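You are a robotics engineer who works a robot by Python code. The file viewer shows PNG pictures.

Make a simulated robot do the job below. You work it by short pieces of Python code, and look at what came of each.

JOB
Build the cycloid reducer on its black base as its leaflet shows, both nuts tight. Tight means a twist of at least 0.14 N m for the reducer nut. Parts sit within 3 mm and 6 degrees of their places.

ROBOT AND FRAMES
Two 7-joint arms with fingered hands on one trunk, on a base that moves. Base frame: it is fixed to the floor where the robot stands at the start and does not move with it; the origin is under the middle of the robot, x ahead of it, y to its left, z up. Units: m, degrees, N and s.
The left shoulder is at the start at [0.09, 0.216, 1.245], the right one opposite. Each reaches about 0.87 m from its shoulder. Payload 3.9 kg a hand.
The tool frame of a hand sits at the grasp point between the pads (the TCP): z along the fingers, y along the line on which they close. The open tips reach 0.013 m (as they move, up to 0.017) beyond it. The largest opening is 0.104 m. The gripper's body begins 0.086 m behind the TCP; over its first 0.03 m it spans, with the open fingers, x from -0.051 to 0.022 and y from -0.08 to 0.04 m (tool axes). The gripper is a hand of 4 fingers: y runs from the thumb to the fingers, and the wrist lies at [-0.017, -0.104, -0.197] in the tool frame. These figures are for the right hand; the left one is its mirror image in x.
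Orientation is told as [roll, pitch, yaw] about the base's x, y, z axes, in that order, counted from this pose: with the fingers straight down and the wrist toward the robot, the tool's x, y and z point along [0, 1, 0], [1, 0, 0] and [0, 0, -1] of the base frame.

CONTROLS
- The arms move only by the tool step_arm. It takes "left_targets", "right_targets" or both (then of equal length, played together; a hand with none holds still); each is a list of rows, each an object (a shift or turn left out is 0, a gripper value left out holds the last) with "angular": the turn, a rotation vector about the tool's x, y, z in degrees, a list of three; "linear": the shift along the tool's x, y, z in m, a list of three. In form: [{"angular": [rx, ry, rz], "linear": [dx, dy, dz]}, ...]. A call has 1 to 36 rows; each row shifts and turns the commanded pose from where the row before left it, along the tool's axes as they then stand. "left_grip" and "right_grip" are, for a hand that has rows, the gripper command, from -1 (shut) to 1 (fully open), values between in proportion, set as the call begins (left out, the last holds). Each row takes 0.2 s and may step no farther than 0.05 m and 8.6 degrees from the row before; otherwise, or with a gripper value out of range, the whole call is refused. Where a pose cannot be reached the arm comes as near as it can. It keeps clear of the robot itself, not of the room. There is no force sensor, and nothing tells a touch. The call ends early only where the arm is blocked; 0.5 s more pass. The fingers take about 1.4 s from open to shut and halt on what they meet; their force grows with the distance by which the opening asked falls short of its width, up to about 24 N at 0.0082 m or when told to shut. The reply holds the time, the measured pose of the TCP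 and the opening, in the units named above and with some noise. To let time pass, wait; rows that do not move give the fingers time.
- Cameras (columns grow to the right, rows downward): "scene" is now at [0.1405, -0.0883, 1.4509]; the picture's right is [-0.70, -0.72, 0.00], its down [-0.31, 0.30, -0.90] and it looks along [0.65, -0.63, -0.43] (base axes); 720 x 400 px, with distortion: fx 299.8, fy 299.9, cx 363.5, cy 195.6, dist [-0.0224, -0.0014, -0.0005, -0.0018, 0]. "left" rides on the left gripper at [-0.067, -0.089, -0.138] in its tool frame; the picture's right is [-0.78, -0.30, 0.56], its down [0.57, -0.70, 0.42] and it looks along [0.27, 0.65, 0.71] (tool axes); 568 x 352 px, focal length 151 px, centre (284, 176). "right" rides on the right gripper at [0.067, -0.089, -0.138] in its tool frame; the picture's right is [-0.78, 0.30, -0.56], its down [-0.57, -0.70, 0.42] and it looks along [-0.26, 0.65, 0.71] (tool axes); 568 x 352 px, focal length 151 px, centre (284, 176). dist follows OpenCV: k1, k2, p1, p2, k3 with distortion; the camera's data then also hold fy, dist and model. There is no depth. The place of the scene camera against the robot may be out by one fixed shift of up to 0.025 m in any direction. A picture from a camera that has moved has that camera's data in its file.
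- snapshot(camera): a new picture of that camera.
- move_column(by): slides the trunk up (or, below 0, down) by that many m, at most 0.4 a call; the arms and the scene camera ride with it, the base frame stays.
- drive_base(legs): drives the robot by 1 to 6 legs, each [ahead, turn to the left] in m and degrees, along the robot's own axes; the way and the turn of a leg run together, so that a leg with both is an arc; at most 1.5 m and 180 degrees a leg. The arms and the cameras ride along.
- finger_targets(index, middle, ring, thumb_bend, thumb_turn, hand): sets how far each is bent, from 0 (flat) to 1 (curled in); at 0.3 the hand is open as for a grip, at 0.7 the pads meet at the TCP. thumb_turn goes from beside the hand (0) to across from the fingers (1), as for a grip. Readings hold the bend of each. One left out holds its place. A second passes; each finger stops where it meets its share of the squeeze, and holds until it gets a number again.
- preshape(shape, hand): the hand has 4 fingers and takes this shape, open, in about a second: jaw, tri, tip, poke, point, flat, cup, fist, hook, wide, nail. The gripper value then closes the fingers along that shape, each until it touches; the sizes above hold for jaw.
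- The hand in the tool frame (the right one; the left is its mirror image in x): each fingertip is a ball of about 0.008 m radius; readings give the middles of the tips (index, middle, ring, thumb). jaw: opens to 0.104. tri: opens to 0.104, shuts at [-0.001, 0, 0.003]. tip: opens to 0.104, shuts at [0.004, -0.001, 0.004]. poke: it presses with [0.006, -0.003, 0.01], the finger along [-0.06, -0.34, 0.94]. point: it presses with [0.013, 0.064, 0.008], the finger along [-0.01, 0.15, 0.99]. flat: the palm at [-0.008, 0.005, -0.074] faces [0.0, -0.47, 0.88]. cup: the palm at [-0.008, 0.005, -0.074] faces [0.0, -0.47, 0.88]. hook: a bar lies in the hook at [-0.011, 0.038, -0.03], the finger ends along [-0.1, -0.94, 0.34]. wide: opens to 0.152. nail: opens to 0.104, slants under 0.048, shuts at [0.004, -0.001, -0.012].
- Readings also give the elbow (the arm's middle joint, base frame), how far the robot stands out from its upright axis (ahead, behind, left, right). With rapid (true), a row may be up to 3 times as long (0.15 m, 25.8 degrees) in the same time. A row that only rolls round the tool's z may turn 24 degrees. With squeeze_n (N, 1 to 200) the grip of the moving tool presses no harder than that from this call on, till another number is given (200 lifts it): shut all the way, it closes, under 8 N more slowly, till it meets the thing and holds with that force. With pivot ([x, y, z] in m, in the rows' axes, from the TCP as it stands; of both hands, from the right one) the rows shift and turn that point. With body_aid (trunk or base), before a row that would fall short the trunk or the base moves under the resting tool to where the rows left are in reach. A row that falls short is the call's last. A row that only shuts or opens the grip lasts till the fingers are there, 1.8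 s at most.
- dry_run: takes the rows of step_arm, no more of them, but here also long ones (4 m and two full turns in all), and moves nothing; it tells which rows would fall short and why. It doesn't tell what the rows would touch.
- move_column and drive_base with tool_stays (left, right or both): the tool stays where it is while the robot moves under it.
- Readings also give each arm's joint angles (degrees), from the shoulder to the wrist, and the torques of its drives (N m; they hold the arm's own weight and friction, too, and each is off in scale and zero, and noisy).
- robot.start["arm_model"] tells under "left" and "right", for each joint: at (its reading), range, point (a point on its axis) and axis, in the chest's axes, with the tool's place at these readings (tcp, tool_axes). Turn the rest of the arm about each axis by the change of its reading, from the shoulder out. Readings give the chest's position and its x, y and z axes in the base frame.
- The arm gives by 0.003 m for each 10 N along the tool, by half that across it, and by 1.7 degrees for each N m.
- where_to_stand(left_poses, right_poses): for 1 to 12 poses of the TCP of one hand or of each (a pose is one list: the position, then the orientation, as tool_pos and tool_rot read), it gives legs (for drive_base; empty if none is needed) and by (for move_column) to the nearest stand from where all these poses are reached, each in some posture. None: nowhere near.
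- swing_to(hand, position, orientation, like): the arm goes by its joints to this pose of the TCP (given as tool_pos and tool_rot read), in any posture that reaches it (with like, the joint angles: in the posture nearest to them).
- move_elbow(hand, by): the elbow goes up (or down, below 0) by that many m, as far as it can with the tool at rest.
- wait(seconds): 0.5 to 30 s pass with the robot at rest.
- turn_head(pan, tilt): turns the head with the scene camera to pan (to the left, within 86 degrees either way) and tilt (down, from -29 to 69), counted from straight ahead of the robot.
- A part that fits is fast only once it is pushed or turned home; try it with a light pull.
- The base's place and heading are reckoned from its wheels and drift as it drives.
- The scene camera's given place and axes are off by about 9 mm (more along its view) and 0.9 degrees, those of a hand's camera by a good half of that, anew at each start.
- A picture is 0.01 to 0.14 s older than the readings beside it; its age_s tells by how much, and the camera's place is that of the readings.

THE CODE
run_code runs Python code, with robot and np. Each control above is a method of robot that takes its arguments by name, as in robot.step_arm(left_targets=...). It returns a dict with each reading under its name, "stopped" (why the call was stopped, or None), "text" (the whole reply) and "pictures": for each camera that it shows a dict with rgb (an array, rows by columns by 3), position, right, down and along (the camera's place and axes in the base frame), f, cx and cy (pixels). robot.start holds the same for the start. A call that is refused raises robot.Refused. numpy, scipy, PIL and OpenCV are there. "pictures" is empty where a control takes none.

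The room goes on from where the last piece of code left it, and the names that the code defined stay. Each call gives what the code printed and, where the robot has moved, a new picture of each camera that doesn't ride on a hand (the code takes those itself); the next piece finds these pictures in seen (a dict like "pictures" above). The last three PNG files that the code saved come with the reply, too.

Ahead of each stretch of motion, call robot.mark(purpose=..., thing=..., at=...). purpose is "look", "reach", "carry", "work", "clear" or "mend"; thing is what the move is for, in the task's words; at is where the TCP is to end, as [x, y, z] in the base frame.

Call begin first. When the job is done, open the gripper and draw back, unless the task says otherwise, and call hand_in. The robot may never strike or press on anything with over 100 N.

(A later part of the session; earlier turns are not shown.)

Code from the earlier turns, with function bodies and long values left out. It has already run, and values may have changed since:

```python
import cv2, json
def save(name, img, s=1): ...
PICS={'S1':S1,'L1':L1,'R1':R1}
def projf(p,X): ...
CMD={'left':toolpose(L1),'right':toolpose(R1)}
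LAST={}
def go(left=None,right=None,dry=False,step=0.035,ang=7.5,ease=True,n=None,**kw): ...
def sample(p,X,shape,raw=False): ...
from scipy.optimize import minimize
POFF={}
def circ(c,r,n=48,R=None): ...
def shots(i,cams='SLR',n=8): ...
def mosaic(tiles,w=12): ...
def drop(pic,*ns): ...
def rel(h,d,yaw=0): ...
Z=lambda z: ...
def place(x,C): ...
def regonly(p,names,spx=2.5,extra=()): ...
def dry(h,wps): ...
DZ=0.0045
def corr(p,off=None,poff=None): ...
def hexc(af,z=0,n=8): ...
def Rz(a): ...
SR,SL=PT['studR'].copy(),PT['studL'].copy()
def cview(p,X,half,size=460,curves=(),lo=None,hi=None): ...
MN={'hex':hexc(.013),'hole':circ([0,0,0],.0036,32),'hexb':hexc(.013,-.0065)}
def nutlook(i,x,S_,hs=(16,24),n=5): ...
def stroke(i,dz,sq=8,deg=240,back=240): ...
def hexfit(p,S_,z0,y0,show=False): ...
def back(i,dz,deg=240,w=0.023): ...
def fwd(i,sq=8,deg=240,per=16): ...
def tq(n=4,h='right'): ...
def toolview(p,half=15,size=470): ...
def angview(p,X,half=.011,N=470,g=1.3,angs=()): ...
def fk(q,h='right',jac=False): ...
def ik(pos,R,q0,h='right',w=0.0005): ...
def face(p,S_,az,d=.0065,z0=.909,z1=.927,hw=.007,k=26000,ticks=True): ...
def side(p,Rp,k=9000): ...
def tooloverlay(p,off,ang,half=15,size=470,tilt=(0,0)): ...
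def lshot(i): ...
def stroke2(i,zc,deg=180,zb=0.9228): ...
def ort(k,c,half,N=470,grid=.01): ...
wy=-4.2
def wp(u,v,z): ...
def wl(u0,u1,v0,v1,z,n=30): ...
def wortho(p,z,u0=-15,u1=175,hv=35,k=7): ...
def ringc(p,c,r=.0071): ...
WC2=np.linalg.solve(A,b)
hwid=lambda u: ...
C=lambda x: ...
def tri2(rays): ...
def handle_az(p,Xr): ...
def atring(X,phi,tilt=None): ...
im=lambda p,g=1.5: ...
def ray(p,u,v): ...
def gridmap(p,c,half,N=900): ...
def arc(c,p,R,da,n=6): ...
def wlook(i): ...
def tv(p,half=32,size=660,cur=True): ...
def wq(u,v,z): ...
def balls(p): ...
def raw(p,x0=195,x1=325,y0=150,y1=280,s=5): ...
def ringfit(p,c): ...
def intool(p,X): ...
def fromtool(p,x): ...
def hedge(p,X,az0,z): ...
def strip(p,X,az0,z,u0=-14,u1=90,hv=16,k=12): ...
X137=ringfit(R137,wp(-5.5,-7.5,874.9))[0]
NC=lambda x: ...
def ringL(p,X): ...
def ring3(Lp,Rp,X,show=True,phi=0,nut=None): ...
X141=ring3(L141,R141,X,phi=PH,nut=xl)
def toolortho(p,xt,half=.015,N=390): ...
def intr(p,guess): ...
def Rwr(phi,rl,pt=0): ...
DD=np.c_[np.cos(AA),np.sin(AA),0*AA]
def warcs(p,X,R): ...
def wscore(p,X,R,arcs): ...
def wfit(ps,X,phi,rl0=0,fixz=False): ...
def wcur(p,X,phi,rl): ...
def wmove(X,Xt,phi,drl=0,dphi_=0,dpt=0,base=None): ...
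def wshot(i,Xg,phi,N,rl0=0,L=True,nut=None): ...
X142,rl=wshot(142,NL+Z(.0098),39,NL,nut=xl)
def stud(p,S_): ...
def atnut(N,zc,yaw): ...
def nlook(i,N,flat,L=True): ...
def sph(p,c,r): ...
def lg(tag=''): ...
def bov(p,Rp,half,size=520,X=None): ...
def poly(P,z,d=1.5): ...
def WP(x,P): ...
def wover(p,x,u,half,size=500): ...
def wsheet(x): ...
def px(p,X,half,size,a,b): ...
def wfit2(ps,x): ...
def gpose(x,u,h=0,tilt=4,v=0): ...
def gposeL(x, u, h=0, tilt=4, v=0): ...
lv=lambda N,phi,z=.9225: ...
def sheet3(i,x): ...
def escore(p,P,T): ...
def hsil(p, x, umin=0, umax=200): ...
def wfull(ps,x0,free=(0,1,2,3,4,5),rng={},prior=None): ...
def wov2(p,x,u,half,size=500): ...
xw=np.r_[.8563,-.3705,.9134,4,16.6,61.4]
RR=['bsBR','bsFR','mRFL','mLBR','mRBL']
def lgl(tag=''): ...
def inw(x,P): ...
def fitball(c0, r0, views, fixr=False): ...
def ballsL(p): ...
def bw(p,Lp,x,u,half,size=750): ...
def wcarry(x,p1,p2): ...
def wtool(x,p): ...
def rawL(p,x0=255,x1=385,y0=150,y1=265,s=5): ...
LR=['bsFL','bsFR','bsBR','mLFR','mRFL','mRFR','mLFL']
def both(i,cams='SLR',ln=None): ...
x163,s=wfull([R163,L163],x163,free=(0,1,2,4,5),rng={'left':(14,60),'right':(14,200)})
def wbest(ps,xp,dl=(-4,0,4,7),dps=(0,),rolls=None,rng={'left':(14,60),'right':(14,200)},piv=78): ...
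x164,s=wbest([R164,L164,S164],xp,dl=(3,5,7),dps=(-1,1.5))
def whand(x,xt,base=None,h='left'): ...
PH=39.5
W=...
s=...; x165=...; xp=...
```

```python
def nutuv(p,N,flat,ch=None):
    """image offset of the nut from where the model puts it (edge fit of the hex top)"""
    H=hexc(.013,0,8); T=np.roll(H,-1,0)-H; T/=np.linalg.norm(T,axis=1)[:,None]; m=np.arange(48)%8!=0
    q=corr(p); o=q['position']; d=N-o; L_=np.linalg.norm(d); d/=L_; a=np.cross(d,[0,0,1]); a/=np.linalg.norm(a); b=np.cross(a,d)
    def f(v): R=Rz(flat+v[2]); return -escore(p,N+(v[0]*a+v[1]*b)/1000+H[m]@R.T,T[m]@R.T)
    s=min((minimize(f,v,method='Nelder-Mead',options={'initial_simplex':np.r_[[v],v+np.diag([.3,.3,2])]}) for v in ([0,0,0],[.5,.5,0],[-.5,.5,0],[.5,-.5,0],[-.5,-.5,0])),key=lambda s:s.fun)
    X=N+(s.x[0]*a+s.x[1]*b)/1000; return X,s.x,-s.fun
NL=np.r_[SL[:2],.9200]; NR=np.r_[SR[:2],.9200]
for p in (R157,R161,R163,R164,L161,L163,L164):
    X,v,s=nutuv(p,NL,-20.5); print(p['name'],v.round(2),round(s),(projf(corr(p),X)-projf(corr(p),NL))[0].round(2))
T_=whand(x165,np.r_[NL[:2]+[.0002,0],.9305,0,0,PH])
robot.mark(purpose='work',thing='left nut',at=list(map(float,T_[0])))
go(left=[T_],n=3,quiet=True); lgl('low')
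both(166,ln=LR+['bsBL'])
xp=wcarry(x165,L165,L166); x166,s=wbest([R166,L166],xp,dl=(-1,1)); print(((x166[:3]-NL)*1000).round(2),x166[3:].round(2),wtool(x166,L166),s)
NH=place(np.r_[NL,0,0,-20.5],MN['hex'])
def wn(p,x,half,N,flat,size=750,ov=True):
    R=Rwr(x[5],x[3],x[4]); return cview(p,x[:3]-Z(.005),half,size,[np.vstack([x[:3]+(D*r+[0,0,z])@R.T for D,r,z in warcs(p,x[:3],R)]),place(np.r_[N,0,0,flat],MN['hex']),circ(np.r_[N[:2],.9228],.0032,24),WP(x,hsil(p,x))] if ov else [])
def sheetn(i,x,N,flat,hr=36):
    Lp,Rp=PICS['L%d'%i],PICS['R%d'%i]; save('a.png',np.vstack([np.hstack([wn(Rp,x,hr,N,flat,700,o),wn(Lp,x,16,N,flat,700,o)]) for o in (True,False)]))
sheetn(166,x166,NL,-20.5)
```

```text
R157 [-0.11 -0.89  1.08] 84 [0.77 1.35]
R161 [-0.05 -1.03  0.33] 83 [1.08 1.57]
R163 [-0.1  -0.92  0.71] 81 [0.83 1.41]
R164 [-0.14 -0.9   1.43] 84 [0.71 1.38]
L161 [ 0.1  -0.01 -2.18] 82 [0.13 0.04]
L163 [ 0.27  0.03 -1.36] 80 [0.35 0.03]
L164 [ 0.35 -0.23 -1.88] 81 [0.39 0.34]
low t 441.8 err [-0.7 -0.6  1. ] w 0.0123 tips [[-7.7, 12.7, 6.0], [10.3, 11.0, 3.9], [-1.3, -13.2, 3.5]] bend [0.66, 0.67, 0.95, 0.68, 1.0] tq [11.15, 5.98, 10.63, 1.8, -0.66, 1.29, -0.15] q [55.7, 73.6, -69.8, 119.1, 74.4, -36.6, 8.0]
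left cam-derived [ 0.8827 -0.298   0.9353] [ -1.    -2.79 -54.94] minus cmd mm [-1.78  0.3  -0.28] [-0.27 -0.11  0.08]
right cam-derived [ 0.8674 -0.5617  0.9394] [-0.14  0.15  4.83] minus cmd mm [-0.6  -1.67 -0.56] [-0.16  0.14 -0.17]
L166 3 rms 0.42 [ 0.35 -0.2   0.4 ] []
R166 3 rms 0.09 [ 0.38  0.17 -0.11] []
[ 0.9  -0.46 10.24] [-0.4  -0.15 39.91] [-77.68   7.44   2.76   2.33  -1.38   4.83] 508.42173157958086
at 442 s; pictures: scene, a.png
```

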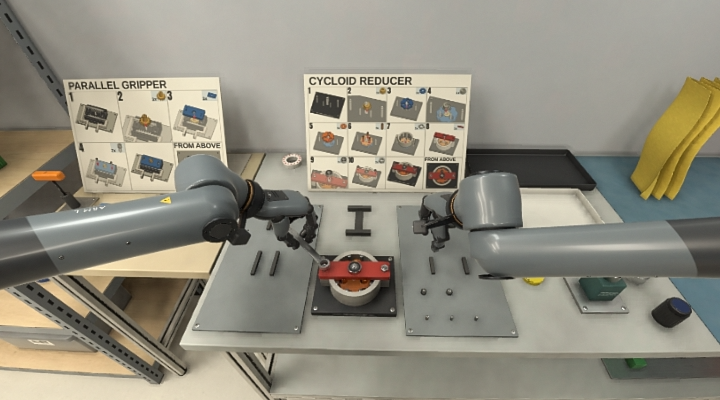

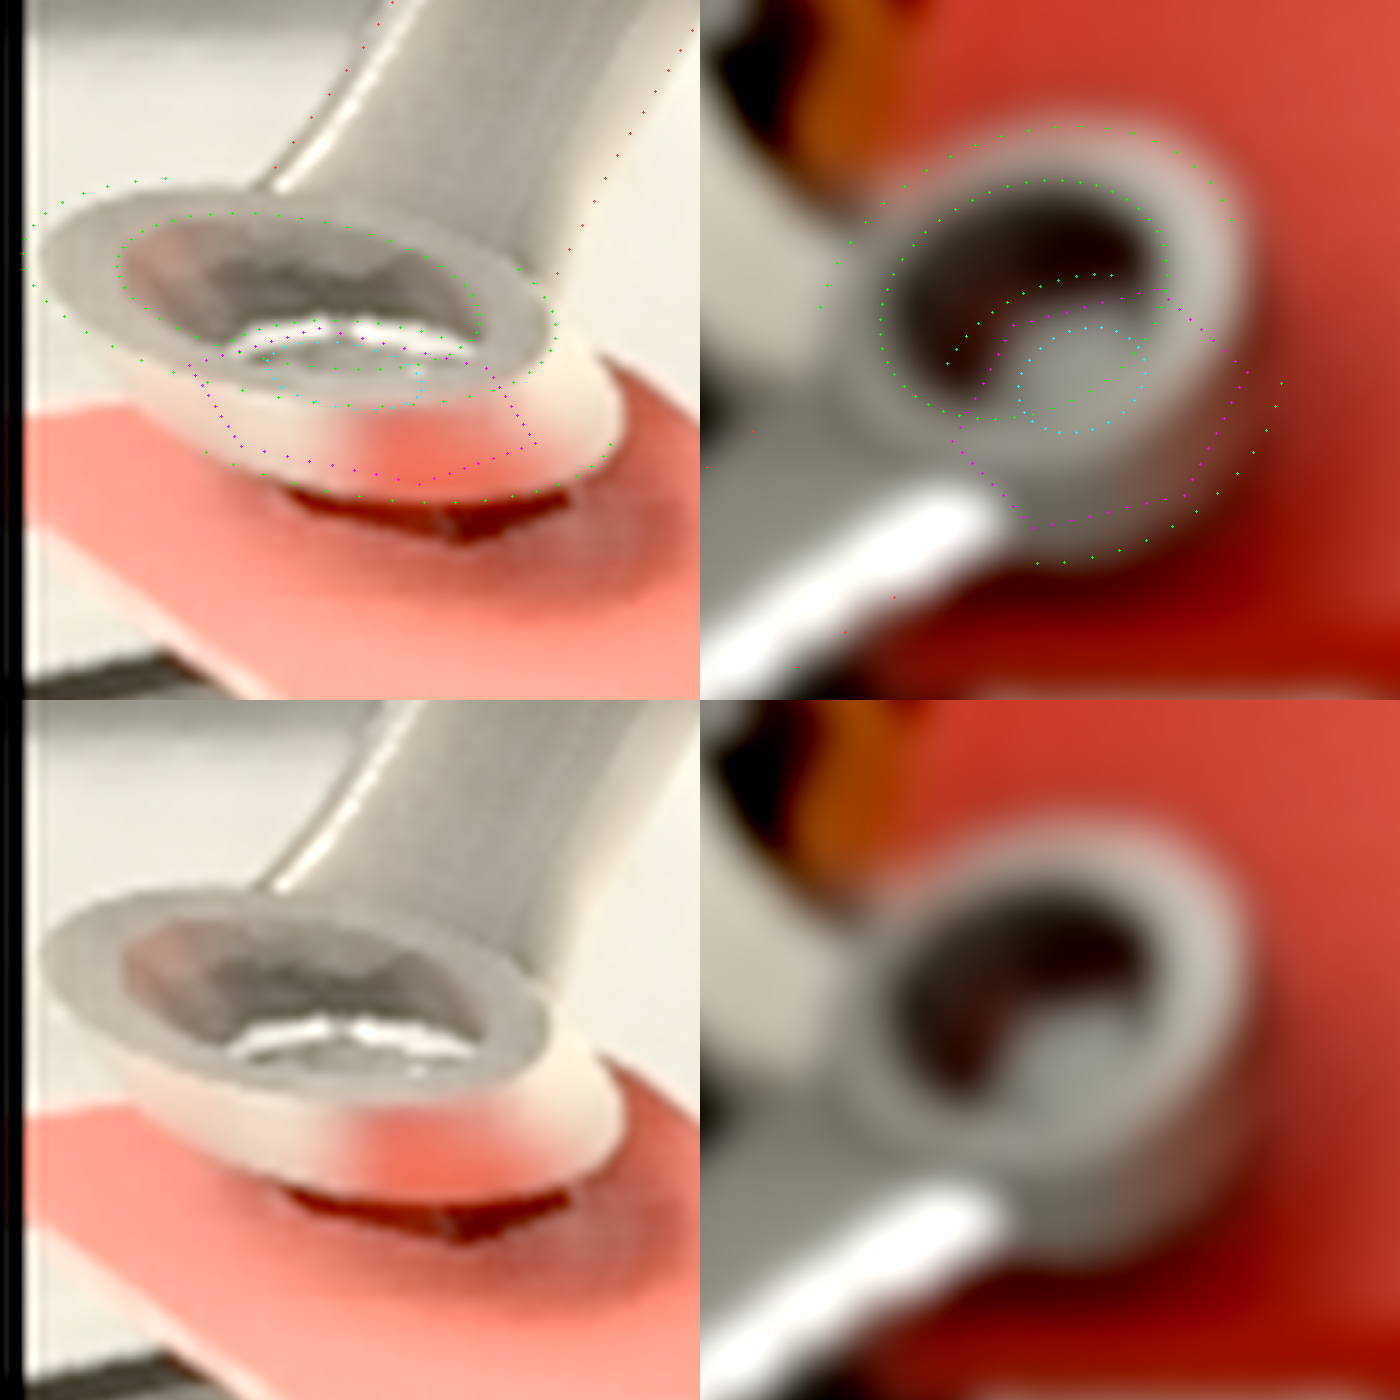

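```python
ROUT,RIN=.01015,.0071
def warcs(p,X,R):
    o=corr(p)['position']; d=R.T@(o-X); h=d[:2]/np.linalg.norm(d[:2]); c=DD[:,:2]@h; nh=DD[:,0]<.72
    return [(DD[nh&((c<.2)|(p['cam']=='right'))],ROUT,0),(DD,RIN,0),(DD[c<-.8],RIN,-.009),(DD[nh&(c>.15)],ROUT,-.009)]
dRN=np.mean([nutuv(p,NL,-20.5)[0]-NL for p in (R161,R163,R164)],0); print(dRN*1000)
def tie(i): POFF['R%d'%i][:3]-=dRN
tie(166)
x166,s=wbest([R166,L166],x166,dl=(-.5,.5)); print(((x166[:3]-NL)*1000).round(2),x166[3:].round(2),wtool(x166,L166),s)
for ps in ([R166],[L166]):
    xx,s=wfull(ps,x166,free=(0,1),rng={'left':(14,30),'right':(14,30)}); print(ps[0]['name'],((xx[:3]-NL)*1000).round(2))
sheetn(166,x166,NL,-20.5)
```

```text
[-0.29346684 -0.60312549 -0.68201704]
[ 1.130e+00 -1.000e-02  1.084e+01] [ 0.   -0.58 39.73] [-77.24   7.24   2.15   2.73  -1.81   4.63] 506.4270733070758
R166 [1.160e+00 1.000e-02 1.084e+01]
L166 [ 0.46 -0.05 10.84]
at 442 s; pictures: a.png
```

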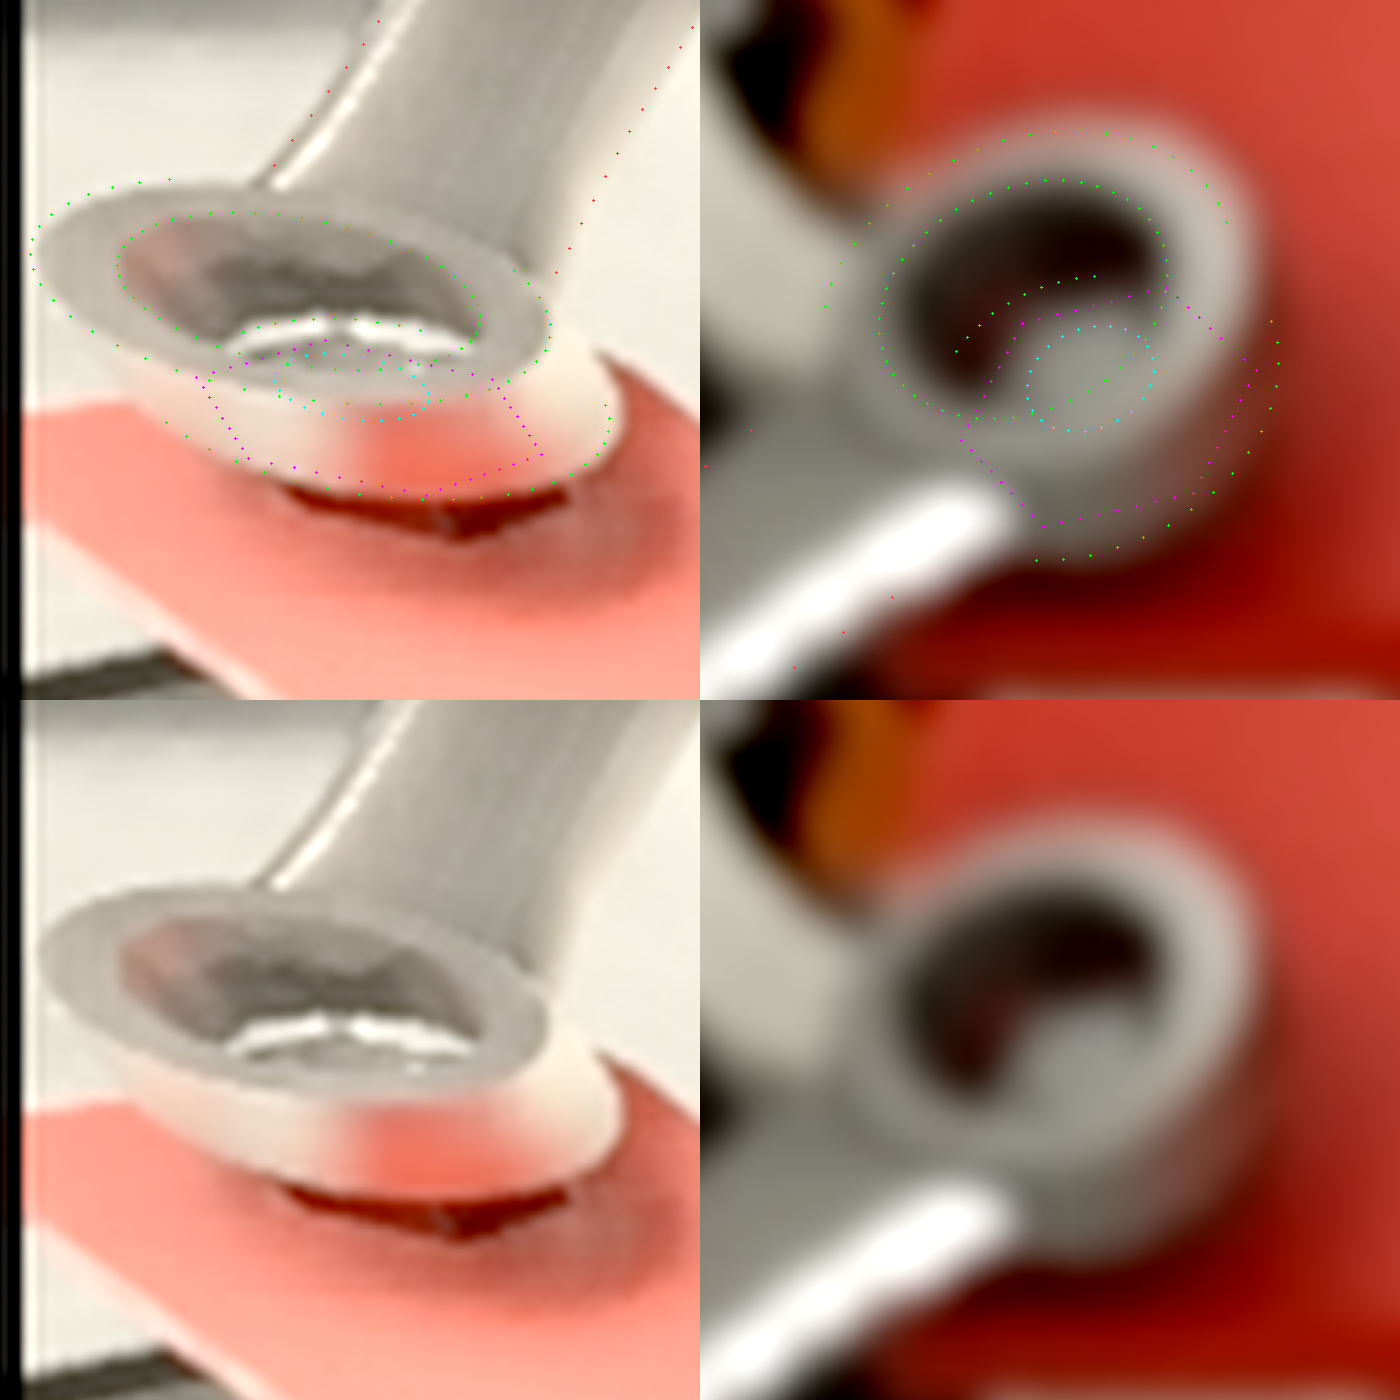

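```python
def wstep(i,d,xprev,N,flat,n=2,dphi=0,ln=None,hr=36):
    Lprev=PICS['L%d'%(i-1)]
    xt=xprev.copy(); xt[:3]+=np.array(d)/1000; xt[5]+=dphi
    go(left=[whand(xprev,xt)],n=n,quiet=True); lgl('step')
    return wmeas(i,wcarry(xprev,Lprev,Lprev) if False else None,xprev,Lprev,N,flat,ln,hr)
def wmeas(i,_,xprev,Lprev,N,flat,ln=None,hr=36):
    both(i,'LR',ln=ln or LR+['bsBL']); tie(i); Lp,Rp=PICS['L%d'%i],PICS['R%d'%i]
    xp=wcarry(xprev,Lprev,Lp); x,s=wbest([Rp,Lp],xp,dl=(-1,1),dps=(-1,0,1))
    print('by hand',((xp[:3]-N)*1000).round(2),xp[3:].round(1),'seen',((x[:3]-N)*1000).round(2),x[3:].round(2),'in tool',wtool(x,Lp),round(s)); print(inw(x,ballsL(Lp)).round(1).tolist())
    sheetn(i,x,N,flat,hr); return x
x167=wstep(167,[-1.5,.1,-1.2],x166,NL,-20.5)
```

```text
step t 442.5 err [-1.7 -0.7  0.5] w 0.0123 tips [[-7.7, 12.7, 6.0], [10.3, 11.0, 3.9], [-1.3, -13.2, 3.5]] bend [0.66, 0.67, 0.95, 0.68, 1.0] tq [11.57, 7.15, 10.93, 2.41, -0.79, 1.38, -0.02] q [55.5, 73.6, -69.8, 119.2, 74.1, -36.4, 8.2]
left cam-derived [ 0.8817 -0.2978  0.9344] [ -0.98  -2.77 -54.87] minus cmd mm [-1.31  0.4   0.01] [-0.24 -0.12  0.15]
right cam-derived [ 0.8674 -0.5616  0.9394] [-0.14  0.15  4.83] minus cmd mm [-0.6  -1.57 -0.56] [-0.16  0.14 -0.17]
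L167 3 rms 0.57 [ 0.41 -0.21  0.46] [('bsBL', [-1.0, -0.7])]
R167 3 rms 0.09 [ 0.37  0.09 -0.12] []
by hand [0.22 0.09 9.97] [ 0.  -0.6 39.8] seen [0.35 0.04 9.8 ] [ 0.3  -0.41 39.69] in tool [-77.15   7.35   2.32   3.02  -1.6    4.54] 509
[[68.7, -12.5, -2.0], [86.9, -12.1, -0.4], [77.2, 12.9, -1.0]]
at 442 s; pictures: scene, a.png
```

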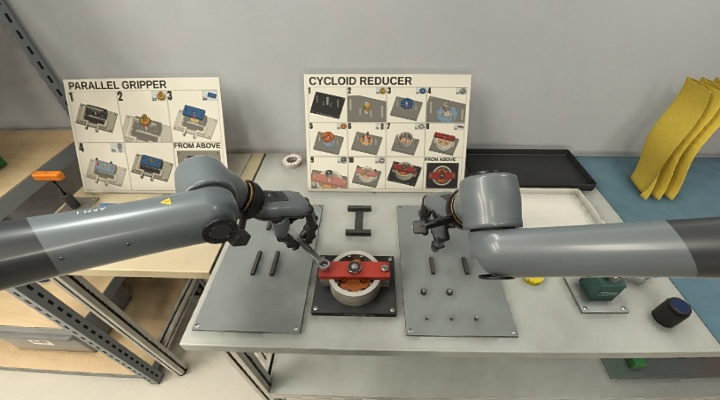

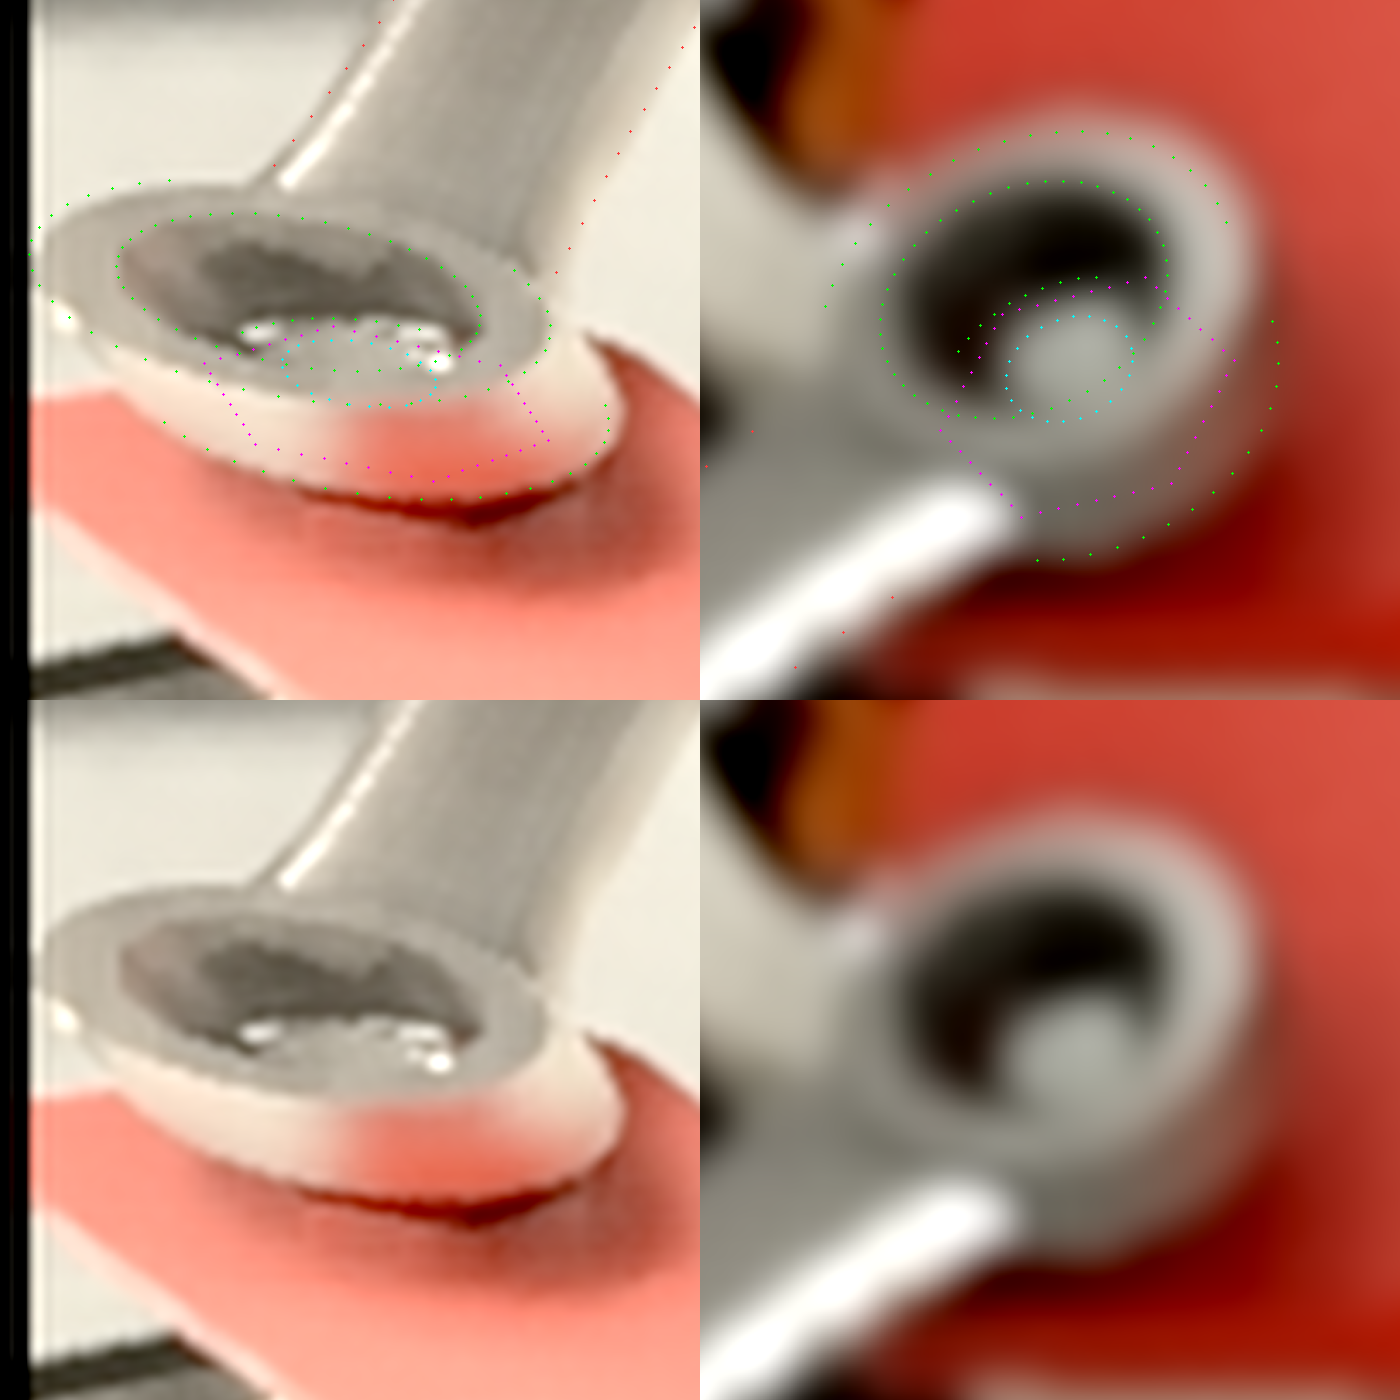

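```python
go(left=[rel('left',[-.0006,0,-.0003]),rel('left',[-.0006,0,-.002])],n=3,ease=False,quiet=True); lgl('step')
x168=wmeas(168,None,x167,L167,NL,-20.5)
```

```text
step t 443.2 err [-1.1  0.3  0.2] w 0.0122 tips [[-7.7, 12.7, 6.0], [10.3, 11.0, 3.9], [-1.3, -13.2, 3.5]] bend [0.66, 0.67, 0.95, 0.68, 1.0] tq [12.2, 5.75, 10.27, 1.56, -0.62, 1.31, -0.12] q [55.2, 73.6, -69.9, 119.3, 73.7, -36.3, 8.3]
left cam-derived [ 0.8813 -0.2985  0.9322] [ -1.06  -2.66 -54.74] minus cmd mm [-1.11 -0.26 -0.25] [-0.2  -0.    0.28]
right cam-derived [ 0.8675 -0.5617  0.9393] [-0.14  0.15  4.84] minus cmd mm [-0.5  -1.67 -0.66] [-0.16  0.14 -0.16]
L168 3 rms 1.34 [-0.22  0.32 -0.19] [('bsBL', [2.8, 1.4])]
R168 3 rms 0.1 [ 0.32  0.19 -0.1 ] []
by hand [-0.66 -0.13  6.88] [ 0.5 -0.3 39.8] seen [-0.62  0.62  9.69] [ 1.13  1.68 39.68] in tool [-76.73   6.89  -0.53   3.68   0.41   4.5 ] 497
[[68.5, -13.0, -2.2], [86.6, -12.5, -0.0], [76.9, 12.5, -1.3]]
at 443 s; pictures: scene, a.png
```

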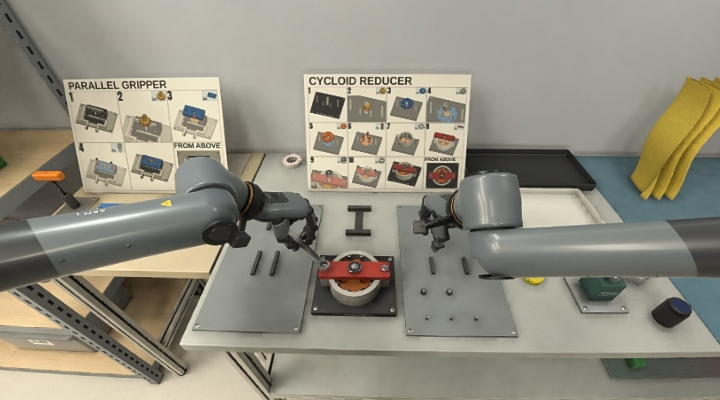

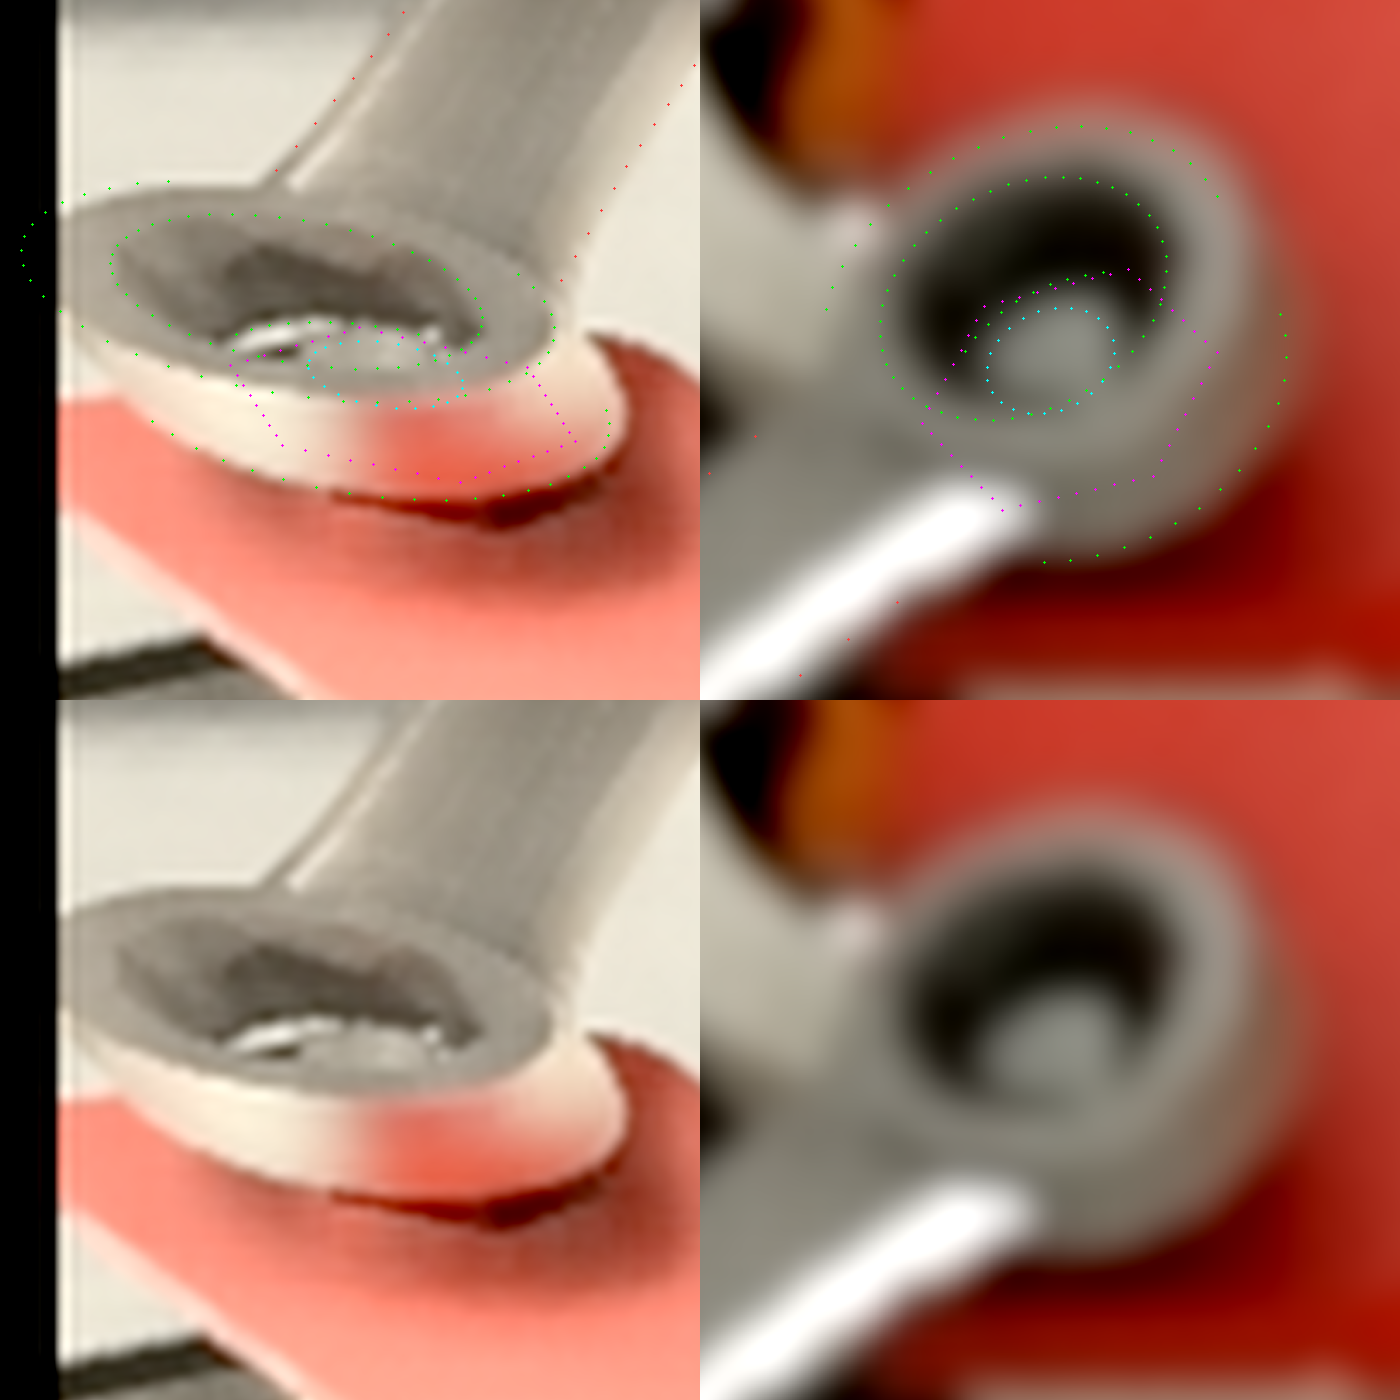

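```python
def ringortho(p,x,half=.0125,N=500,w=0,lo=1,hi=99):
    t=(np.arange(N)+.5)/N*2*half-half; U,V=np.meshgrid(t,-t); P=WP(x,np.c_[U.ravel(),V.ravel(),np.full(N*N,w)])
    I=np.clip(sample(p,P,(N,N),False),0,255).astype(float); return I
def nrm(I,lo=1,hi=99): a,b=np.percentile(I,lo),np.percentile(I,hi); return np.ascontiguousarray(np.clip((I-a)/(b-a)*255,0,255).astype(np.uint8))
T=[]
for p,x in ((R166,x166),(R167,x167),(R168,x168),(R157,np.r_[.8563,-.3705,.9134,4,16.6,61.4]),(R141,np.r_[X141,3,0,39]),(R142,np.r_[X142,0,0,39])):
    I=nrm(ringortho(p,x))
    for a in range(0,360,30): cv2.circle(I,(int(250+250*.0088/.0125*np.cos(np.radians(a))),int(250-250*.0088/.0125*np.sin(np.radians(a)))),2,(0,255,0),-1)
    T.append(I)
save('a.png',mosaic(T,3))
```

```text
at 443 s; pictures: a.png
```

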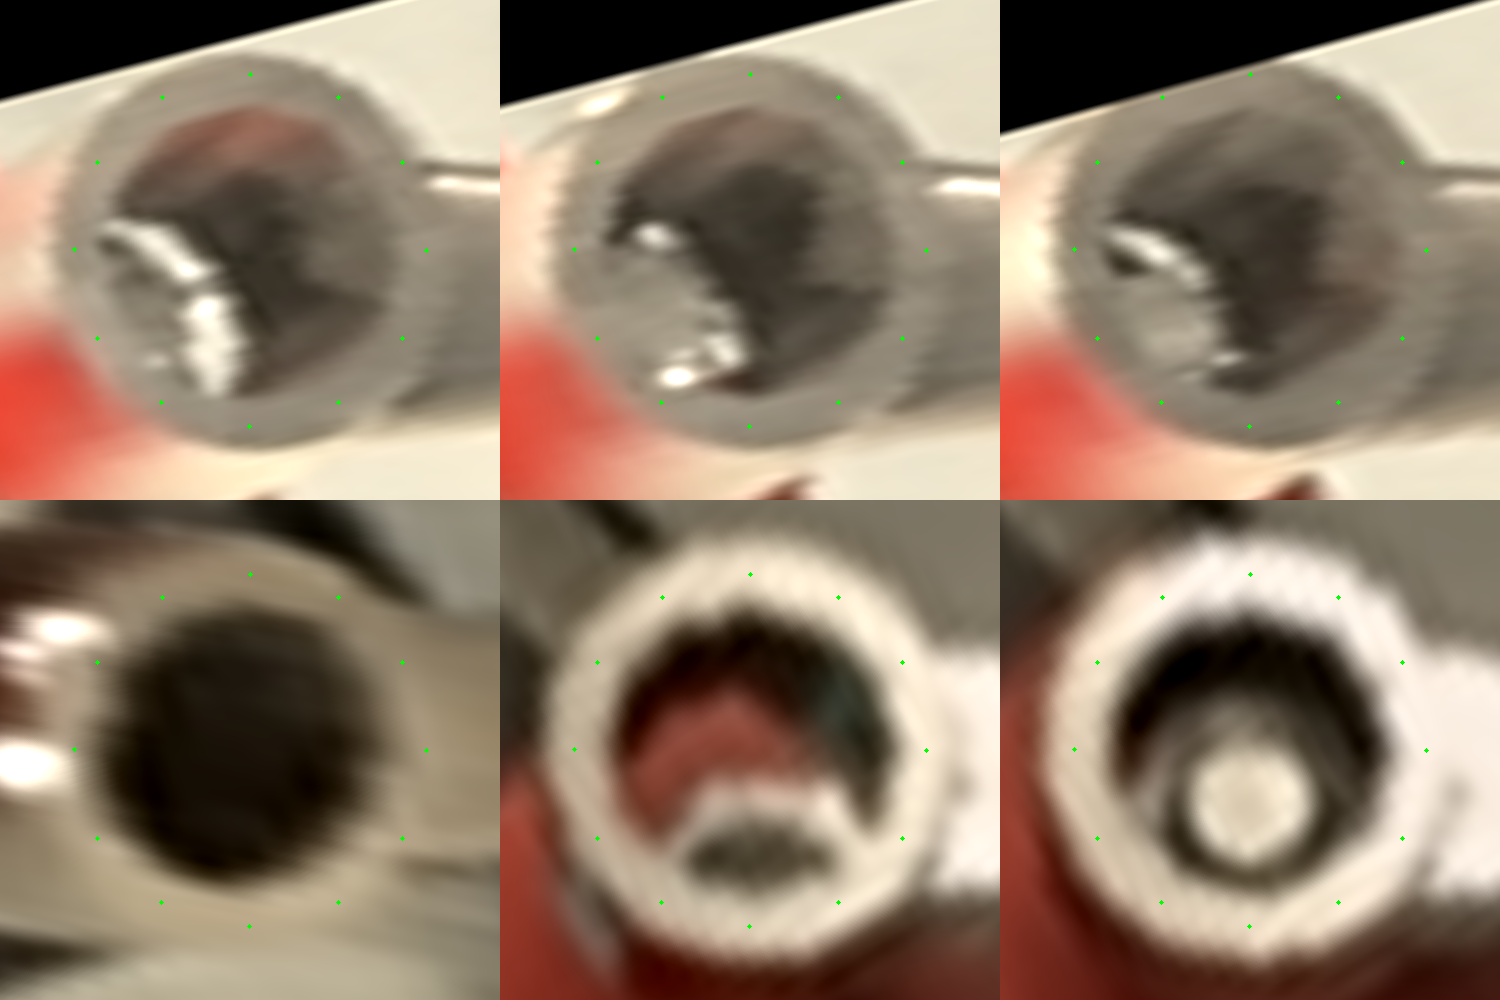

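```python
def headortho(p,x,w=-.0015,u0=.125,u1=.172,hv=.0235,k=10.6):
    u=np.arange(u0*1000,u1*1000,1/k)[:490]; v=np.arange(hv*1000,-hv*1000,-1/k)[:490]; U,V=np.meshgrid(u,v); P=WP(x,np.c_[U.ravel()/1000,V.ravel()/1000,np.full(U.size,w)])
    I=nrm(np.clip(sample(p,P,U.shape,False),0,255).astype(float),3,97)
    for uu in range(130,171,5):
        for vv in range(-20,21,5): cv2.circle(I,(int((uu-u0*1000)*k),int((hv*1000-vv)*k)),2 if vv==0 and uu%10==0 else 1,(0,255,0),-1)
    cv2.putText(I,p['name'],(4,16),0,.5,(255,0,0),1); return I
xr135=np.r_[X137,0,0,5.9]; x144=np.r_[0.8525,-0.3725,0.9138,4,16.6,61.0]
old=[k for k in PICS if k[0] in 'RL' and int(k[1:])<125]
xh=np.r_[WC2,0,0,wy]; cand=[]
for k in old:
    p=PICS[k]; q=corr(p); c=WP(xh,[[.15,0,0]])[0]; uv=projf(q,c)[0]; d=c-q['position']
    if 10<uv[0]<558 and 10<uv[1]<342 and d@q['along']>0.02: cand.append((round(float(np.linalg.norm(d)/max(-d[2]/np.linalg.norm(d),.1)*(d@q['along']/np.linalg.norm(d))),3),k))
cand.sort(); print(cand[:14])
save('a.png',mosaic([headortho(R135,xr135),headortho(R157,xw),headortho(L144,x144),headortho(L155,x144),headortho(S157,xw),headortho(R155,x144)],3))
save('b.png',mosaic([headortho(PICS[k],xh) for _,k in cand[:9]],3))
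```

```text
[(0.28, 'L27'), (0.281, 'L26'), (0.435, 'R51'), (0.458, 'R52'), (0.48, 'R13'), (0.48, 'R21'), (0.481, 'R10'), (0.481, 'R11'), (0.481, 'R14'), (0.481, 'R15'), (0.481, 'R16'), (0.481, 'R17'), (0.481, 'R18'), (0.481, 'R19')]
at 443 s; pictures: a.png, b.png
```

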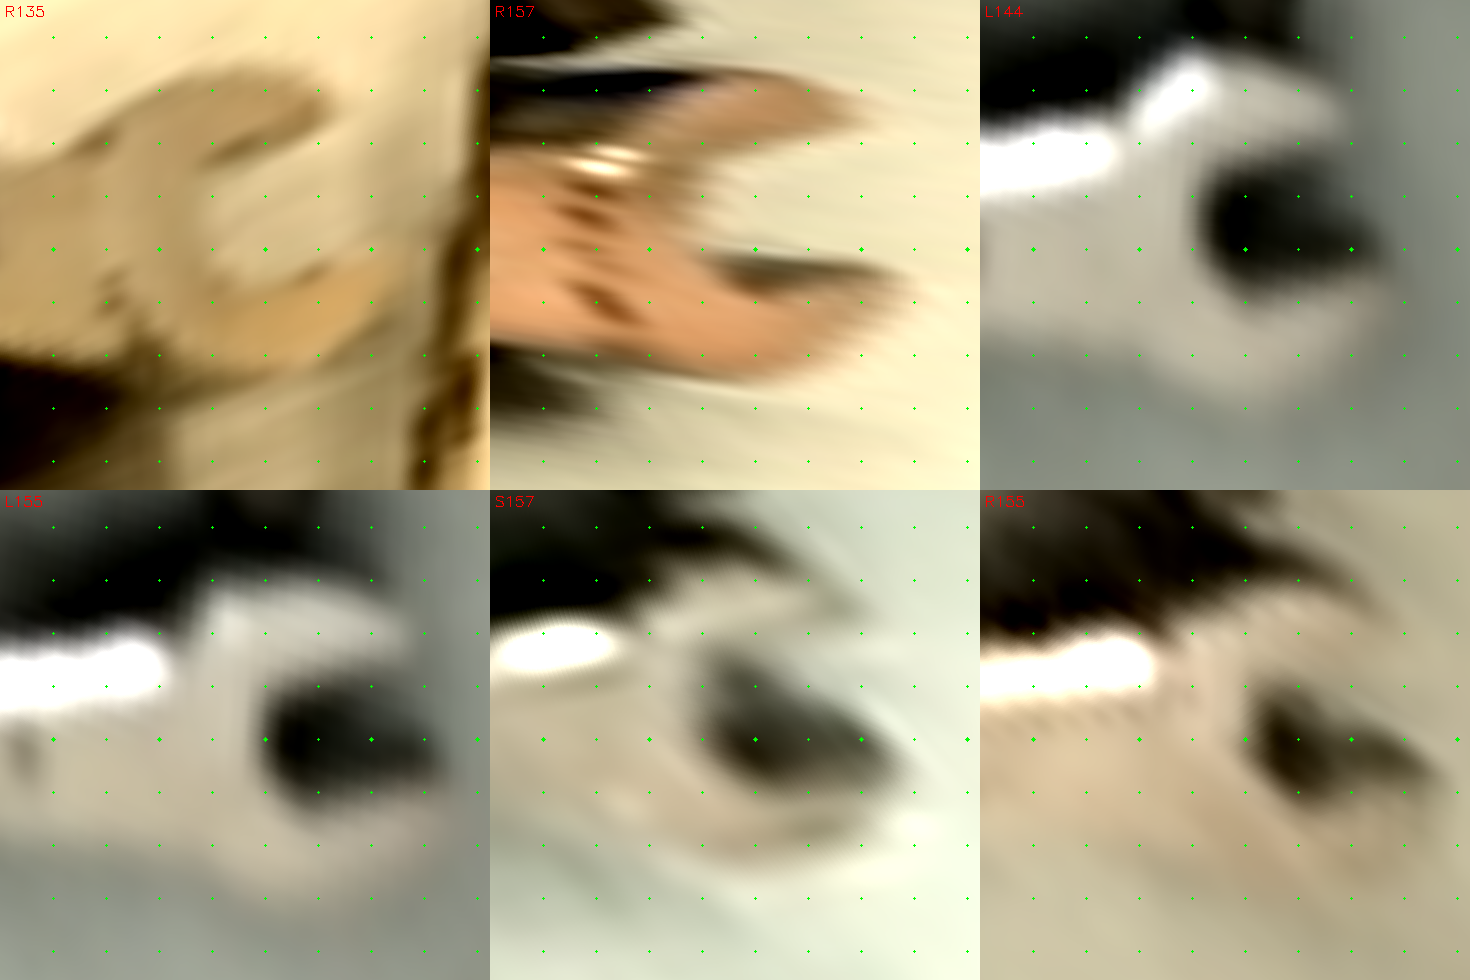

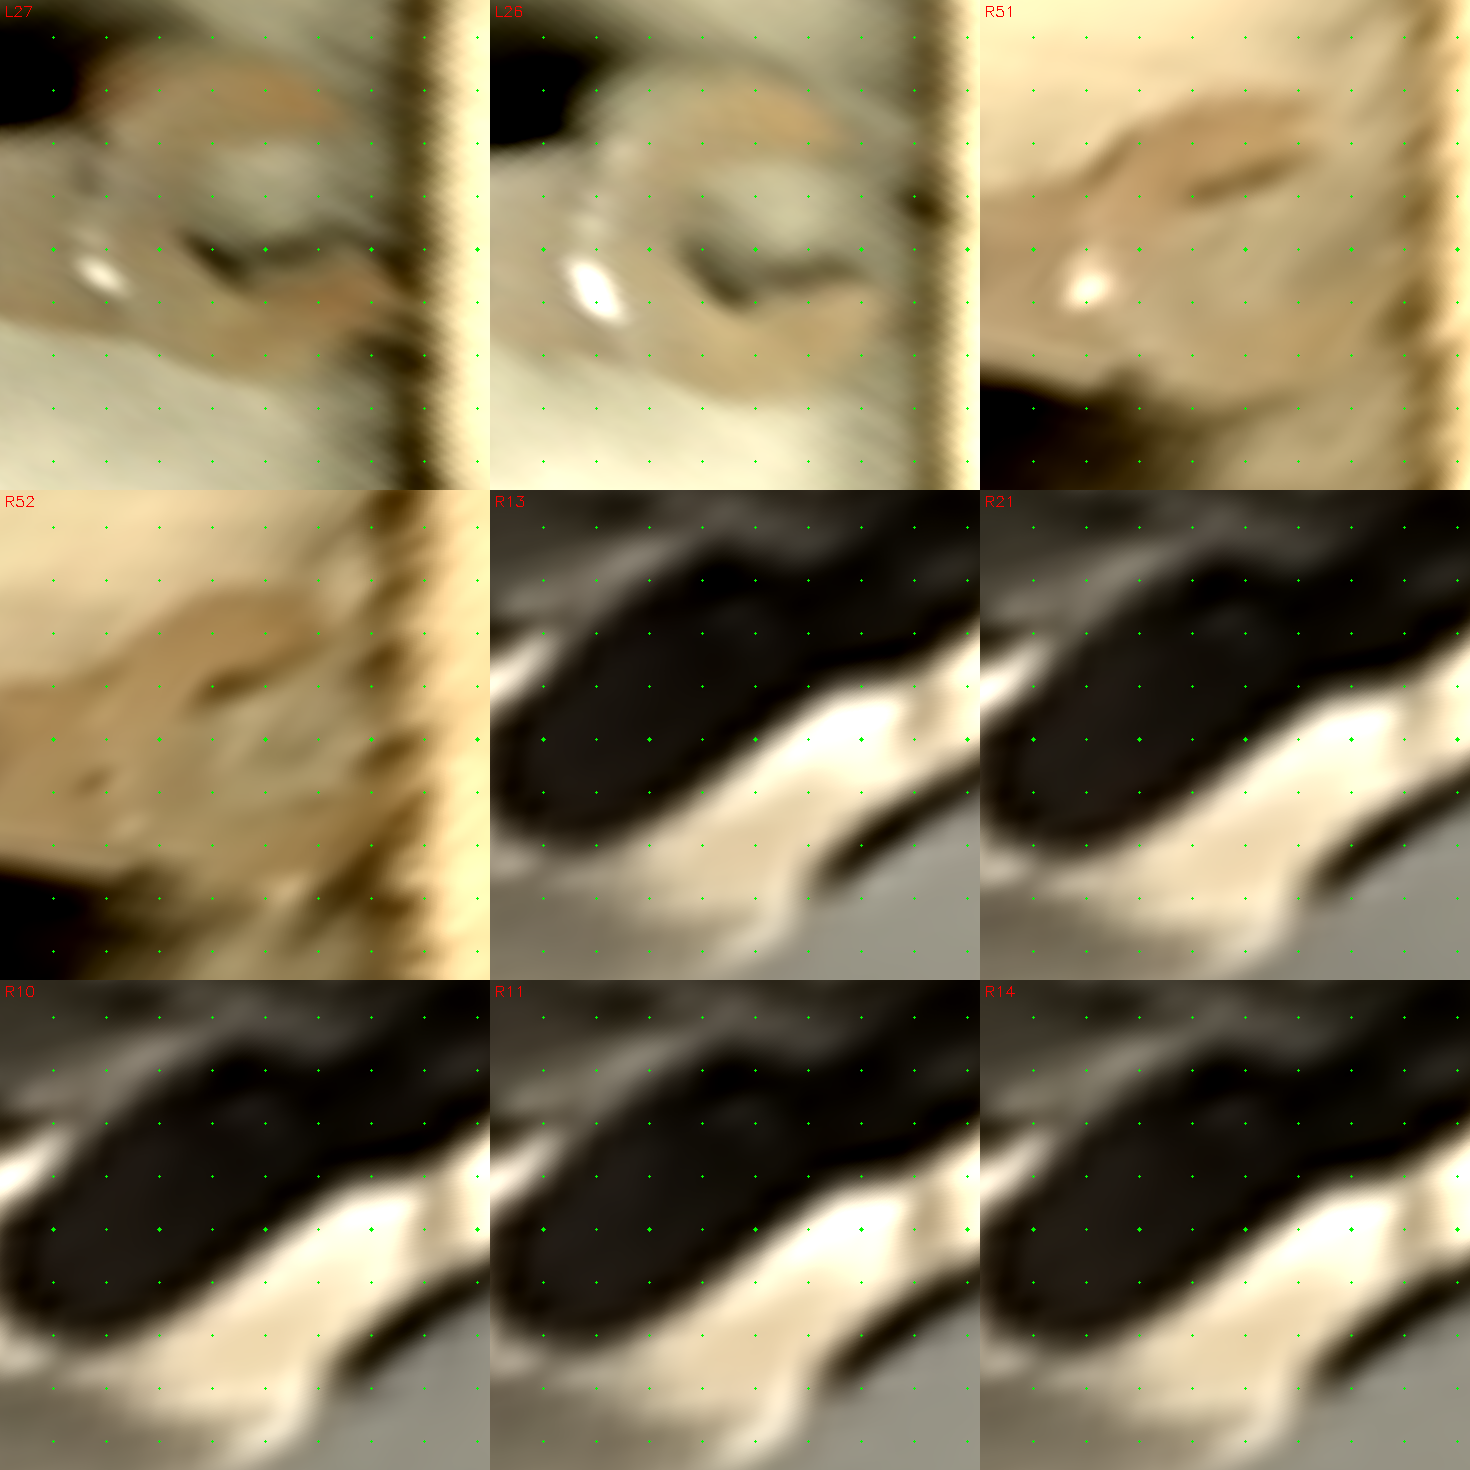

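```python
HC=np.array([.151,.003,-.0045]); SD=np.array([np.cos(np.radians(15)),np.sin(np.radians(15)),0])
def xhead(N,phi,back=0,z=.9175,side=0):
    R=Rz(phi); c=np.r_[N[:2],z]-R@(SD*back/1000)+R@Rz(90)@SD*side/1000; return np.r_[c-R@HC,0,0,phi]
xi=x168.copy()
def xgrip(g,phi,rl=0,pt=0): R=Rwr(phi,rl,pt); return np.r_[np.array(g)-R@[.078,0,-.0045],rl,pt,phi]
g0=WP(xi,[[.078,0,-.0045]])[0]; print(g0)
xa=xhead(NL,-5.5,17,.9285); print(WP(xa,[[.078,0,-.0045]])[0])
WLp=[whand(xi,xgrip(g0+Z(.014),39.5,1,1)),whand(xi,xgrip([.83,-.303,.945],22)),whand(xi,xgrip([.765,-.33,.942],0)),whand(xi,xa)]
dry('left',WLp+[whand(xi,xhead(NL,f)) for f in (-5.5,-30,-55,-80)])
dry('left',WLp+[whand(xi,xhead(NL,-35,20,.945)),whand(xi,xhead(NR,35,20,.945))]+[whand(xi,xhead(NR,f)) for f in (35,10,-15,-30)])
dry('left',WLp+[whand(xi,xhead(NL,-35,20,.945)),whand(xi,xhead(NR,35,20,.945)),whand(xi,xhead(NR,95,20,.945))]+[whand(xi,xhead(NR,f)) for f in (95,65,35)])
WRp=[((0.90,-0.51,0.94),18),((0.925,-0.47,0.925),28)]; dry('right',WRp)
q=np.array(LAST['left_joint angles'])
for n,xt in [('L%d'%f,xhead(NL,f)) for f in (-5.5,-30,-55,-80)]+[('R%d'%f,xhead(NR,f)) for f in (-15,10,35,65,95)]:
    q,e=ik(*whand(xi,xt),q,'left'); print(n,q.round(0).tolist(),round(e,3))
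```

```text
[ 0.88211335 -0.29818948  0.92290654]
[ 0.73316789 -0.34737156  0.9285    ]
every row is in reach
every row is in reach
left hand would fall short: row 7, 8, 9 (row 7: the arm would meet the other arm; short by 0.036 m and 23.0 degrees; another posture of the arm reaches the last pose; with body_aid the robot looks for a place from which the rows are in reach)
every row is in reach
L-5 [51.0, 73.0, -63.0, 129.0, 102.0, -49.0, -43.0] 0.0
L-30 [52.0, 67.0, -59.0, 117.0, 116.0, -70.0, -72.0] 0.0
L-55 [57.0, 59.0, -60.0, 105.0, 119.0, -89.0, -94.0] 0.0
L-80 [63.0, 50.0, -64.0, 93.0, 115.0, -106.0, -115.0] 0.0
R-15 [46.0, 47.0, -55.0, 121.0, 89.0, -64.0, -38.0] 0.0
R10 [38.0, 42.0, -56.0, 127.0, 59.0, -62.0, -4.0] 0.0
R35 [33.0, 31.0, -59.0, 126.0, 30.0, -70.0, 24.0] 0.0
R65 [34.0, 18.0, -62.0, 116.0, 7.0, -84.0, 51.0] 0.0
R95 [37.0, 6.0, -62.0, 101.0, -4.0, -99.0, 72.0] 0.0
at 443 s; pictures: scene
```

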